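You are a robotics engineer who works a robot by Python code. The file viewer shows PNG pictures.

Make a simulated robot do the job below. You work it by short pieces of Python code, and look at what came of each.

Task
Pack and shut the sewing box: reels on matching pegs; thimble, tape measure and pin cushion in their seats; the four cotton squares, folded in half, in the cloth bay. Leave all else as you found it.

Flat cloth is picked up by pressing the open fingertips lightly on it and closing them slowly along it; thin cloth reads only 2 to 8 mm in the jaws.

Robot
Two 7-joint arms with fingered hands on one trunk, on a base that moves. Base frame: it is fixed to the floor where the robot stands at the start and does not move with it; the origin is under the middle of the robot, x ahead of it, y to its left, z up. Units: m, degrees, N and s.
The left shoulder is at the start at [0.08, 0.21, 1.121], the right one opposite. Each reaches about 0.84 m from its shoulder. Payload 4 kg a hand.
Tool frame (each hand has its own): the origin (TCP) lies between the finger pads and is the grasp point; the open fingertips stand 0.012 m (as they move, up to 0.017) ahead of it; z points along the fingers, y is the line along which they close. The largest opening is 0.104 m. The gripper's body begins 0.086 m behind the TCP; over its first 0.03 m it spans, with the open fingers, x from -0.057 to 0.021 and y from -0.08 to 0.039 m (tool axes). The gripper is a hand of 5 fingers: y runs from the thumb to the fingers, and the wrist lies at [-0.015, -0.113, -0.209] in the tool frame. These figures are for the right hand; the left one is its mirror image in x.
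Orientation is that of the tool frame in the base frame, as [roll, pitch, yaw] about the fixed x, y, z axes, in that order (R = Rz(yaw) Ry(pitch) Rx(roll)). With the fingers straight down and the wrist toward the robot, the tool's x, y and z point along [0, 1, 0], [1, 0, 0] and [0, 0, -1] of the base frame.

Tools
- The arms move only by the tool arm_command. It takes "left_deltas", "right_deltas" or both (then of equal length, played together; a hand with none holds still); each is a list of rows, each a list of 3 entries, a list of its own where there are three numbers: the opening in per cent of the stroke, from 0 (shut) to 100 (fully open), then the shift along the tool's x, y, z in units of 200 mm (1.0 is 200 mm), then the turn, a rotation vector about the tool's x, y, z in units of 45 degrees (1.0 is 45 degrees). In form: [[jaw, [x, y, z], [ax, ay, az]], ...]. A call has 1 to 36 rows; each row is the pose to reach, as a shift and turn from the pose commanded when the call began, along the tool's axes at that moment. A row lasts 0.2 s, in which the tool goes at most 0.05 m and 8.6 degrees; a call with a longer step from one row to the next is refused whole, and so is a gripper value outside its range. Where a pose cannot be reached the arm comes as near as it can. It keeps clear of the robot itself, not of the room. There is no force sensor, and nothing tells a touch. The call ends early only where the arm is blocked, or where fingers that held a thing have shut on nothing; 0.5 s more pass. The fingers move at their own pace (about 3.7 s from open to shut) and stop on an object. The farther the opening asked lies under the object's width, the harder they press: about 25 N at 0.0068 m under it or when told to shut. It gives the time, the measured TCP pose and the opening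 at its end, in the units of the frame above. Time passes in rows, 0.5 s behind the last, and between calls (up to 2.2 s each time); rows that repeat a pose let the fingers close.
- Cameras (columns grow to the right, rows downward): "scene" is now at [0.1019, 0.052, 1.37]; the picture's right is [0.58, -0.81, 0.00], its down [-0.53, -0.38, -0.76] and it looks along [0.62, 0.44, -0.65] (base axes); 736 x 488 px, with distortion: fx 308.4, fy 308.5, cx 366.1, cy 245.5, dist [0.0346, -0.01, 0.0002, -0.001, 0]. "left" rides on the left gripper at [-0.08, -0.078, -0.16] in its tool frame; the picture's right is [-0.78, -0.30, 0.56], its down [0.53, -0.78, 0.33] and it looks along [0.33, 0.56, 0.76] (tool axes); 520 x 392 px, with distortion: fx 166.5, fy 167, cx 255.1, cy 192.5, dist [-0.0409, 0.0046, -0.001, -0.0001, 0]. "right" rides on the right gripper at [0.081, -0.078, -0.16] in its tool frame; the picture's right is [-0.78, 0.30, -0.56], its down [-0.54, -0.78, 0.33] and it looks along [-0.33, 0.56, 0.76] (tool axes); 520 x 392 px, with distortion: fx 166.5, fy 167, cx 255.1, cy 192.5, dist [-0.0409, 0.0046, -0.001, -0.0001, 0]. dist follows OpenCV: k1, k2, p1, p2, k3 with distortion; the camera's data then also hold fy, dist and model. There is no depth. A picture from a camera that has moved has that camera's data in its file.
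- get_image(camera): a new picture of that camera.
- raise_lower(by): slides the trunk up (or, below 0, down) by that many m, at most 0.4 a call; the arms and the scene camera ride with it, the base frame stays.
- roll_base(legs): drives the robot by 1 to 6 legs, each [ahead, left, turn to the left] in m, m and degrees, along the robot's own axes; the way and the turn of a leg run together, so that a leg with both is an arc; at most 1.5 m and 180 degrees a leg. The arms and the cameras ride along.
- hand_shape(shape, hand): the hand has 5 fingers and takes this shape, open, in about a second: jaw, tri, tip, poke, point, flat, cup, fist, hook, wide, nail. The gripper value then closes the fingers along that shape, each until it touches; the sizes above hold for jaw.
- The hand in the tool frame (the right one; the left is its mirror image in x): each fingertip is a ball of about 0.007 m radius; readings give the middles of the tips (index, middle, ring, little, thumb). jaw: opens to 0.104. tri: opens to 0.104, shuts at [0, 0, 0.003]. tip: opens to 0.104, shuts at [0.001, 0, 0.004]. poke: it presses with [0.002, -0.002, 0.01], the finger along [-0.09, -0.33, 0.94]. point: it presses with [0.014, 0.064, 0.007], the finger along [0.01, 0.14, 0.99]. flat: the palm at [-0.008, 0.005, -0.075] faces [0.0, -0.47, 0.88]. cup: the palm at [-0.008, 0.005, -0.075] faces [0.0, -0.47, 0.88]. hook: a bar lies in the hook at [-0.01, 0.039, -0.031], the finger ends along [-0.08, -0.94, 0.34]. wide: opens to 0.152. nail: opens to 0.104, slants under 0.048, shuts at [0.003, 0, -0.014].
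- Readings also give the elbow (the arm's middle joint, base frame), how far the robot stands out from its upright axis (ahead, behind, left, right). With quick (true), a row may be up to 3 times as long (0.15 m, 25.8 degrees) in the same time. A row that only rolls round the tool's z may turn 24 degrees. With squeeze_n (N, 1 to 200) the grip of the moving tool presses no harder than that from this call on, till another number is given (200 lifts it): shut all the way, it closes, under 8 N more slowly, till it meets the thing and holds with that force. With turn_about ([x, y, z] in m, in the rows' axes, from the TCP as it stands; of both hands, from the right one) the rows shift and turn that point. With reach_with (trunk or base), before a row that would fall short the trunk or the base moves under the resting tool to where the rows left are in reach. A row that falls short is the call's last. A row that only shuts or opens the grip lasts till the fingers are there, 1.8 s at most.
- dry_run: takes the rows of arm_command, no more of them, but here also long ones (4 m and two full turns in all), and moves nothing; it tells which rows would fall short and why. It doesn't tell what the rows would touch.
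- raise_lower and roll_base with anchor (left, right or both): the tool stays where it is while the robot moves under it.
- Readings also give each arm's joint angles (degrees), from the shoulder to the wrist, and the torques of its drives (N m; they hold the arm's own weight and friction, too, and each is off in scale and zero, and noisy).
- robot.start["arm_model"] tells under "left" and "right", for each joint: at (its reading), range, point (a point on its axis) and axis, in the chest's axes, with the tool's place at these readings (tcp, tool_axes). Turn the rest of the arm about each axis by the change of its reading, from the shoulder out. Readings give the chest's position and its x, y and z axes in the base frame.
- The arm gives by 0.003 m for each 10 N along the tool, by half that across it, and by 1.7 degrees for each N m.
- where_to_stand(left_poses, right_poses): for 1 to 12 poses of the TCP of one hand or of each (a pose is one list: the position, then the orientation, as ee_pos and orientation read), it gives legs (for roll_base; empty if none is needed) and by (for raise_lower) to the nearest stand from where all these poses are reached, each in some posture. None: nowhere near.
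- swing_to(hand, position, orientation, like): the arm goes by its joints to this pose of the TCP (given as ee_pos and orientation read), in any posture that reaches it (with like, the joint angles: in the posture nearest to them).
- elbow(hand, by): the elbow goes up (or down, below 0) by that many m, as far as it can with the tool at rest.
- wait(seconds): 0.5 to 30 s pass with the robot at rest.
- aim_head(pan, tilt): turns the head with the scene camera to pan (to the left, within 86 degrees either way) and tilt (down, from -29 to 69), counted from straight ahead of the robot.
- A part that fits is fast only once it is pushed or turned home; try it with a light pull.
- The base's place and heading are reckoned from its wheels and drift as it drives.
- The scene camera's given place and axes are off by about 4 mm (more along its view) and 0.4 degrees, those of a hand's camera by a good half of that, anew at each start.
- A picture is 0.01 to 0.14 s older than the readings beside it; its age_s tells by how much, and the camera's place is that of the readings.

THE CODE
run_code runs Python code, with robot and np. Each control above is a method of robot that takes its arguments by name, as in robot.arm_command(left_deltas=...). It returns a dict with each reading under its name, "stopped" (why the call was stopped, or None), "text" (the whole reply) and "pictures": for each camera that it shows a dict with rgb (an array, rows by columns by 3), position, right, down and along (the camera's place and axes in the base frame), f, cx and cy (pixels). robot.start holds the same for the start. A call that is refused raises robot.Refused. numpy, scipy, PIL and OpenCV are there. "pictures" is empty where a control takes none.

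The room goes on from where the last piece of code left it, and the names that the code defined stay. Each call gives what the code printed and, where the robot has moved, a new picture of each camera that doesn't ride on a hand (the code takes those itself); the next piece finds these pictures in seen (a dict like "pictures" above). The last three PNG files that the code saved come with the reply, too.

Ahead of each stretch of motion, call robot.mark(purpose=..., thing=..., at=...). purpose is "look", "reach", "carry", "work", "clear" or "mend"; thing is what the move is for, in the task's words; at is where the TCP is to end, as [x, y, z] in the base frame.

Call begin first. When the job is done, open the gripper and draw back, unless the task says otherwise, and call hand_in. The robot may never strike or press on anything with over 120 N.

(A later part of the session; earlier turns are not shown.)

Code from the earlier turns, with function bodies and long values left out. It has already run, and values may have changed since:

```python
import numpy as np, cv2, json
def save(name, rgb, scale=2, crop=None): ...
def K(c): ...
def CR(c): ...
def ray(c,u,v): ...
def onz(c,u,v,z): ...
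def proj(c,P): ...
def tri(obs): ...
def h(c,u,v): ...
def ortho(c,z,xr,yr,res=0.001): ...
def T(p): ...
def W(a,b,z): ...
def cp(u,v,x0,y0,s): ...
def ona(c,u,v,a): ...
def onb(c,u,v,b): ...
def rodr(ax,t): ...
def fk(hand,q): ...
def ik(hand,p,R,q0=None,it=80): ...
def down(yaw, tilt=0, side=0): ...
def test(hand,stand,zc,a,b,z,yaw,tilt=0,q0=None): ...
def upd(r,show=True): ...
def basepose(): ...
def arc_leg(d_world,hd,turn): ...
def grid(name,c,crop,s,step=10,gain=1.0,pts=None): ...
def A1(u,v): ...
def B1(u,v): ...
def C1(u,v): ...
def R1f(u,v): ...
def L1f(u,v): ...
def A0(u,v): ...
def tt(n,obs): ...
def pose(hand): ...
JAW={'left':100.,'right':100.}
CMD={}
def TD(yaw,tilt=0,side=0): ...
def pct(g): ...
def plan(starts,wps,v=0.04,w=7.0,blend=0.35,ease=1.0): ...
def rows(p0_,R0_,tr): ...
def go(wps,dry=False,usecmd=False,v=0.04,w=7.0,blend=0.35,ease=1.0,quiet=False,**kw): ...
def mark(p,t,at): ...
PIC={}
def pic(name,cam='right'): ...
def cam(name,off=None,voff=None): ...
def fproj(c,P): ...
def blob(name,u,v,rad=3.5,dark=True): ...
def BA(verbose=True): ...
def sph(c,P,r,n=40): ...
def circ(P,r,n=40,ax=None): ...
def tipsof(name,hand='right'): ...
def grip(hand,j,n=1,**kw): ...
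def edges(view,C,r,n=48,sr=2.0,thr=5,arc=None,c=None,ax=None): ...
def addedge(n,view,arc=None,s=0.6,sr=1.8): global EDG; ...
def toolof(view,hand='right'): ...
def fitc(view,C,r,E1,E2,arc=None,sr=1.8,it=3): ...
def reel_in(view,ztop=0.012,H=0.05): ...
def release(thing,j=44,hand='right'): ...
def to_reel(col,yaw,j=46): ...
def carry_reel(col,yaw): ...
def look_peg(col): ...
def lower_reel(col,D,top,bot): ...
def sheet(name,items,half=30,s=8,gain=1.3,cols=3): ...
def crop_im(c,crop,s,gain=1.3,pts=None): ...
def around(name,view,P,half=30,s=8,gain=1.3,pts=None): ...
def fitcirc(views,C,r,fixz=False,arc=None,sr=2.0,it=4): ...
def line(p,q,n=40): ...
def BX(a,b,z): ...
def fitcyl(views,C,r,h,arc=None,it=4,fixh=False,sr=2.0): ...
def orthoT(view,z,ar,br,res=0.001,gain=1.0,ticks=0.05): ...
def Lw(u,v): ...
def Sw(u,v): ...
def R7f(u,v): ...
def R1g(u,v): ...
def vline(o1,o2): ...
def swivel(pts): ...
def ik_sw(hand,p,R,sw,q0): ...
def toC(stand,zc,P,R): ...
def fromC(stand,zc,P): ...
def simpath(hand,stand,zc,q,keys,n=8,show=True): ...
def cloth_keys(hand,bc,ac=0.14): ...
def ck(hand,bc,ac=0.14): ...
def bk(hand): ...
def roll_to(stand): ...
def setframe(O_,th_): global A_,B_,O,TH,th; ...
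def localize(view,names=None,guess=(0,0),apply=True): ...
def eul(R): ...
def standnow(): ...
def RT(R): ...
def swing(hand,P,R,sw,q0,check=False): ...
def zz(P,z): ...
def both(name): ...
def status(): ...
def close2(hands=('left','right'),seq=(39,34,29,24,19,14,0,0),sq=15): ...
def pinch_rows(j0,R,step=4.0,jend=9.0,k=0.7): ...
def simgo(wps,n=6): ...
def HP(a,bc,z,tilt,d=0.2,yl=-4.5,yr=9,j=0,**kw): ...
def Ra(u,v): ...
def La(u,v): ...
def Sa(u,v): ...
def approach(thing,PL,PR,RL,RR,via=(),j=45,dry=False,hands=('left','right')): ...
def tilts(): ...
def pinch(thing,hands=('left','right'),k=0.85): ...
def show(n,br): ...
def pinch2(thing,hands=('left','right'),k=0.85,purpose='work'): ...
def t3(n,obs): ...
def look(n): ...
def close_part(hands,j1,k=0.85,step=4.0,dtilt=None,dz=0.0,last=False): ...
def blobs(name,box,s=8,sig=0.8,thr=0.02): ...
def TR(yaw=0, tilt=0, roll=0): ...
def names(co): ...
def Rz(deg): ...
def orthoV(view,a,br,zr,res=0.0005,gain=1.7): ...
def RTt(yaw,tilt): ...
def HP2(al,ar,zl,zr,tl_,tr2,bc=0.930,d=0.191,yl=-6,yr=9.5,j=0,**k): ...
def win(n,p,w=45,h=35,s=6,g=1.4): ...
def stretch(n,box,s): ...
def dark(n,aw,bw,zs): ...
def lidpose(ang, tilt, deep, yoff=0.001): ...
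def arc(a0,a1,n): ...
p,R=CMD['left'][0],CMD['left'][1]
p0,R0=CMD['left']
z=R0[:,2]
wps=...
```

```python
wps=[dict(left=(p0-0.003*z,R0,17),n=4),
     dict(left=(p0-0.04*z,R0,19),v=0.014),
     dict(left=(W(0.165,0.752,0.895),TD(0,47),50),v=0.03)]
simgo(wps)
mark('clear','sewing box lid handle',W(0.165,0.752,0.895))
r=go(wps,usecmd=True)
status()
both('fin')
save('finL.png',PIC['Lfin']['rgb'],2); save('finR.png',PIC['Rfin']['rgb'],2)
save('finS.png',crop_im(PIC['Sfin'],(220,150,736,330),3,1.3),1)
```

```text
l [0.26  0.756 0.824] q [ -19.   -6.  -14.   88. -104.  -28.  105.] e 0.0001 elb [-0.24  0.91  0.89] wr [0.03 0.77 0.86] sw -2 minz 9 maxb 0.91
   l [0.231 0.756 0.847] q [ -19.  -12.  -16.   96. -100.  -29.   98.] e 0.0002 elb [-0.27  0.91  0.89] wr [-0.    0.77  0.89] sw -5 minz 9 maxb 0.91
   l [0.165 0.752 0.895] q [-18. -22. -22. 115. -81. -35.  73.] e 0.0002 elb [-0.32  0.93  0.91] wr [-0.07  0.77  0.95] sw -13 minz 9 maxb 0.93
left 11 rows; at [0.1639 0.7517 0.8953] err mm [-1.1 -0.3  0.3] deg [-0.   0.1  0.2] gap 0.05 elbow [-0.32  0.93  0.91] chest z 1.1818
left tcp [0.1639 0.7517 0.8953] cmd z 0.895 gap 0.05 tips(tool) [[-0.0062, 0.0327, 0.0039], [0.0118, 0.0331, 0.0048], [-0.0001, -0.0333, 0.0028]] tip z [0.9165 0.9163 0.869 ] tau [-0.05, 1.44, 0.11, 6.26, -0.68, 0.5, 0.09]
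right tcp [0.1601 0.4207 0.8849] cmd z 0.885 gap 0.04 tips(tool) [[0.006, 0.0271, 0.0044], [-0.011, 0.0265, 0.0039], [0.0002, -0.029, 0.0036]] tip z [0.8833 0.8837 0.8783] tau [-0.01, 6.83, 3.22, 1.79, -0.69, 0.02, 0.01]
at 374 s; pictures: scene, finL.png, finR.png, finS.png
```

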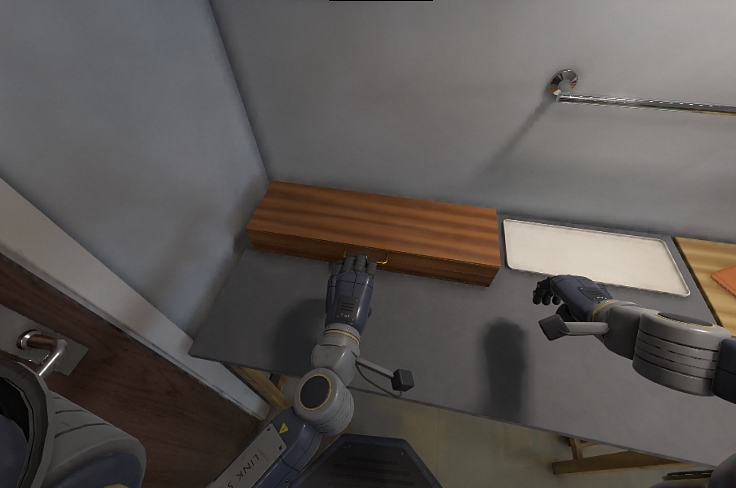

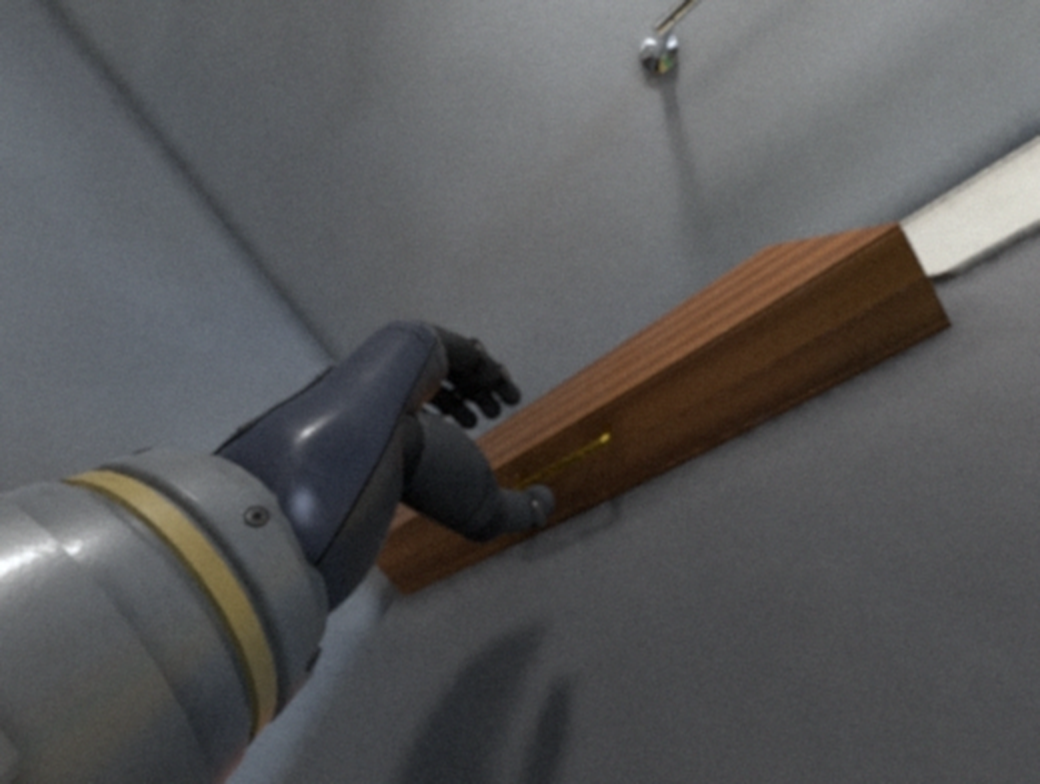

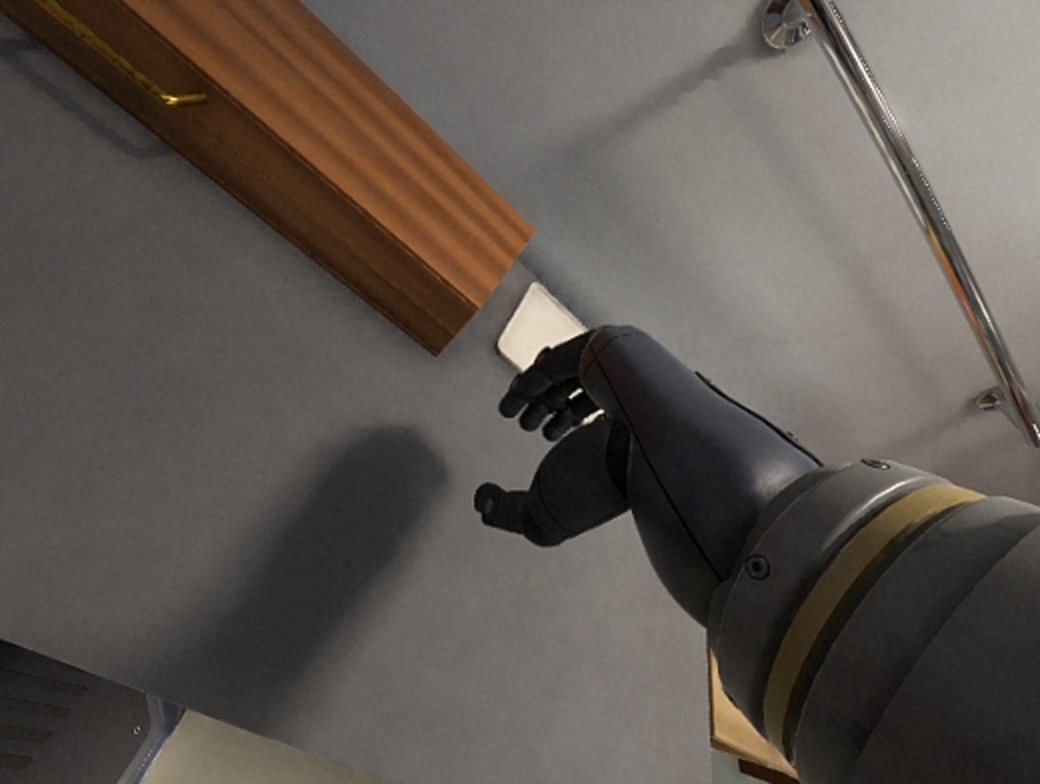

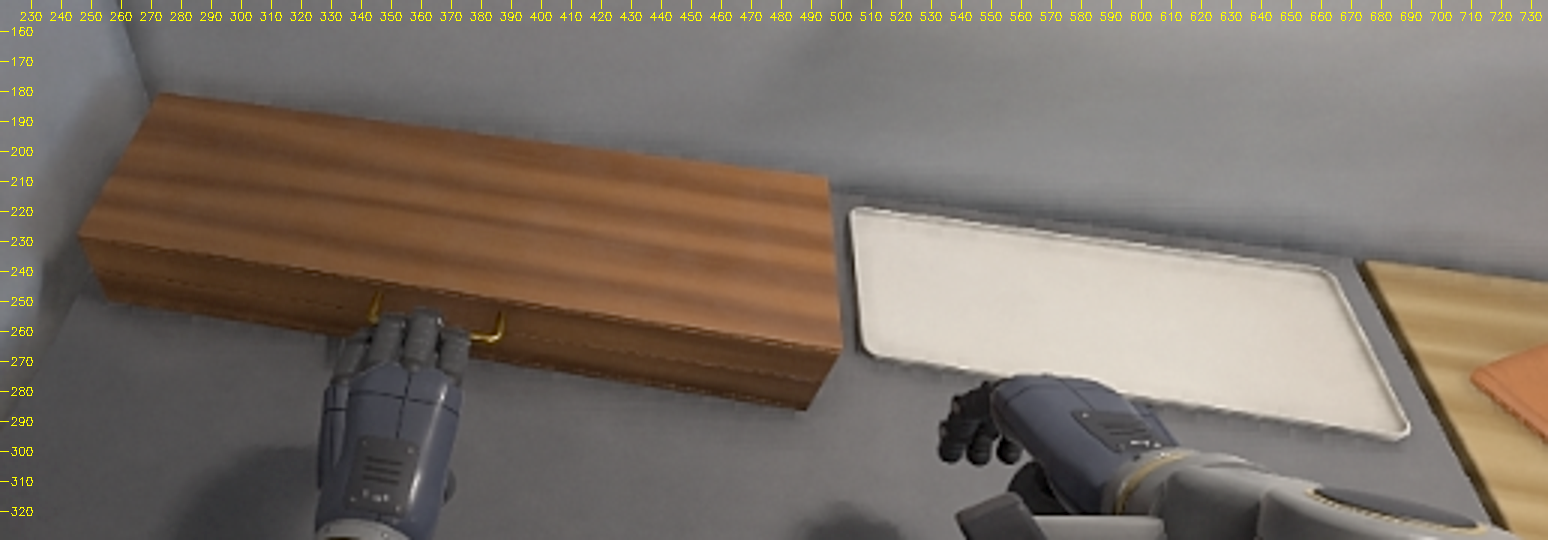

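```python
ks=[k for k in PIC]
print(len(ks), ks[:40])
from PIL import Image
ims=[robot.start['pictures']['scene']['rgb']]+[PIC[k]['rgb'] for k in ks if PIC[k]['rgb'].shape[1]==736][:3]
while len(ims)<4: ims.append(ims[-1])
save('cmp.png',np.vstack([np.hstack(ims[:2]),np.hstack(ims[2:4])]),1)
```

```text
253 ['R1', 'R2', 'L1', 'S1', 'R3', 'S3', 'L3', 'R4', 'S4', 'R5', 'S5', 'R6', 'R7', 'S7', 'L7', 'R8', 'L8', 'Gblue', 'Hblue', 'Dblue', 'Gyellow', 'Hyellow', 'Dyellow', 'Gwhite', 'Hwhite', 'Dwhite', 'Ggreen', 'Hgreen', 'Dgreen', 'Gblack', 'Sb', 'Hblack', 'Dblack', 'Gth', 'Sth', 'Gth2', 'Hth', 'Dth', 'Gta', 'Sta']
at 374 s; pictures: cmp.png
```

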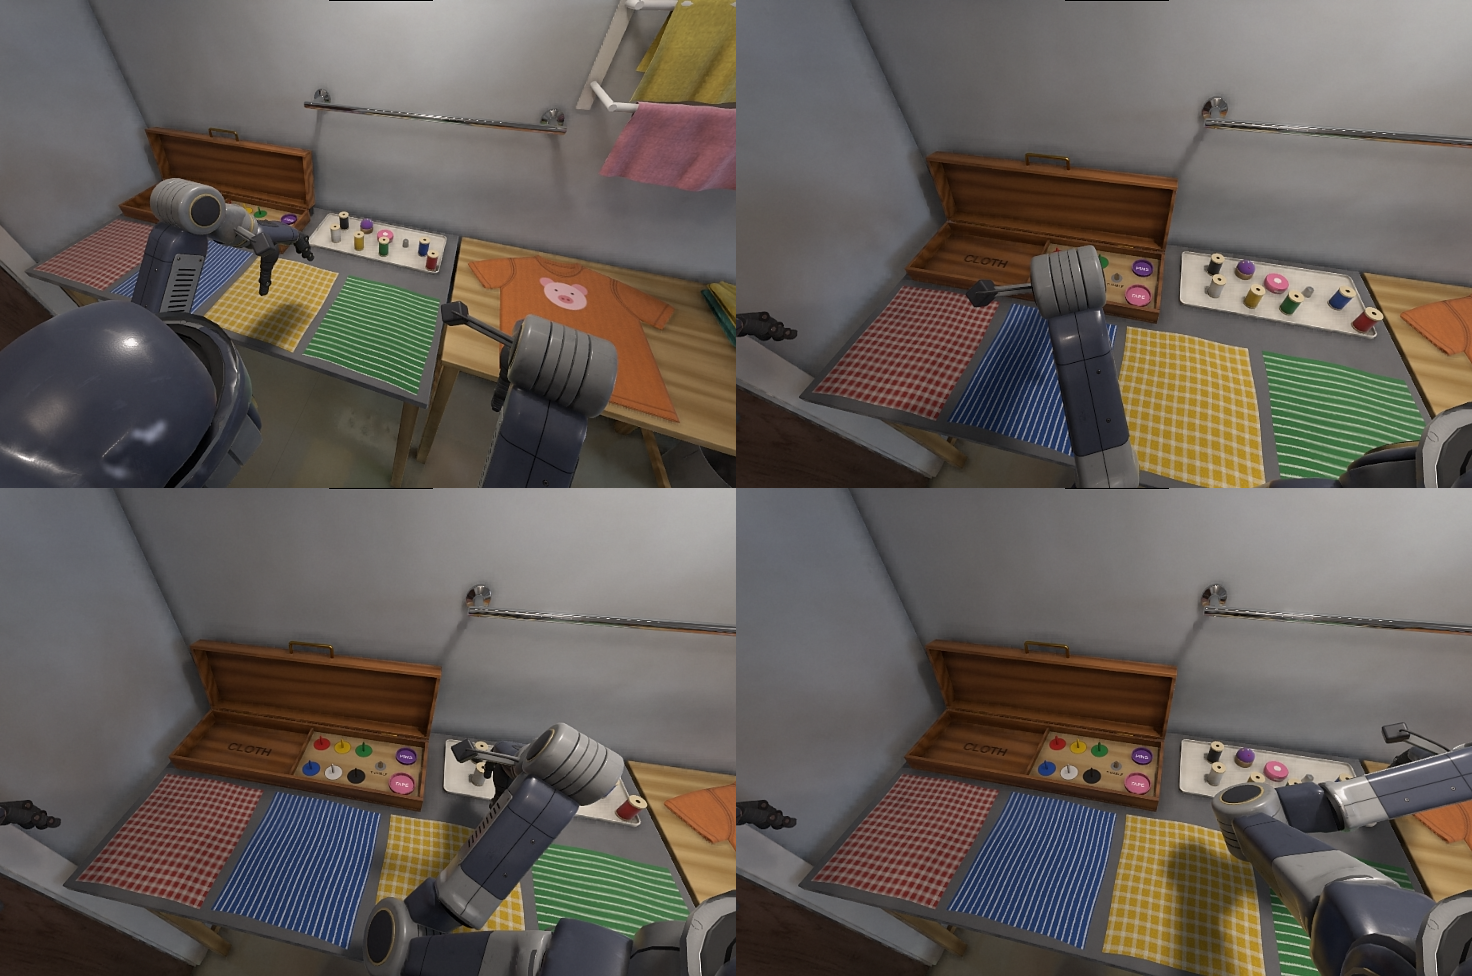

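Request:
hand_in()

```text
Handed in.
```

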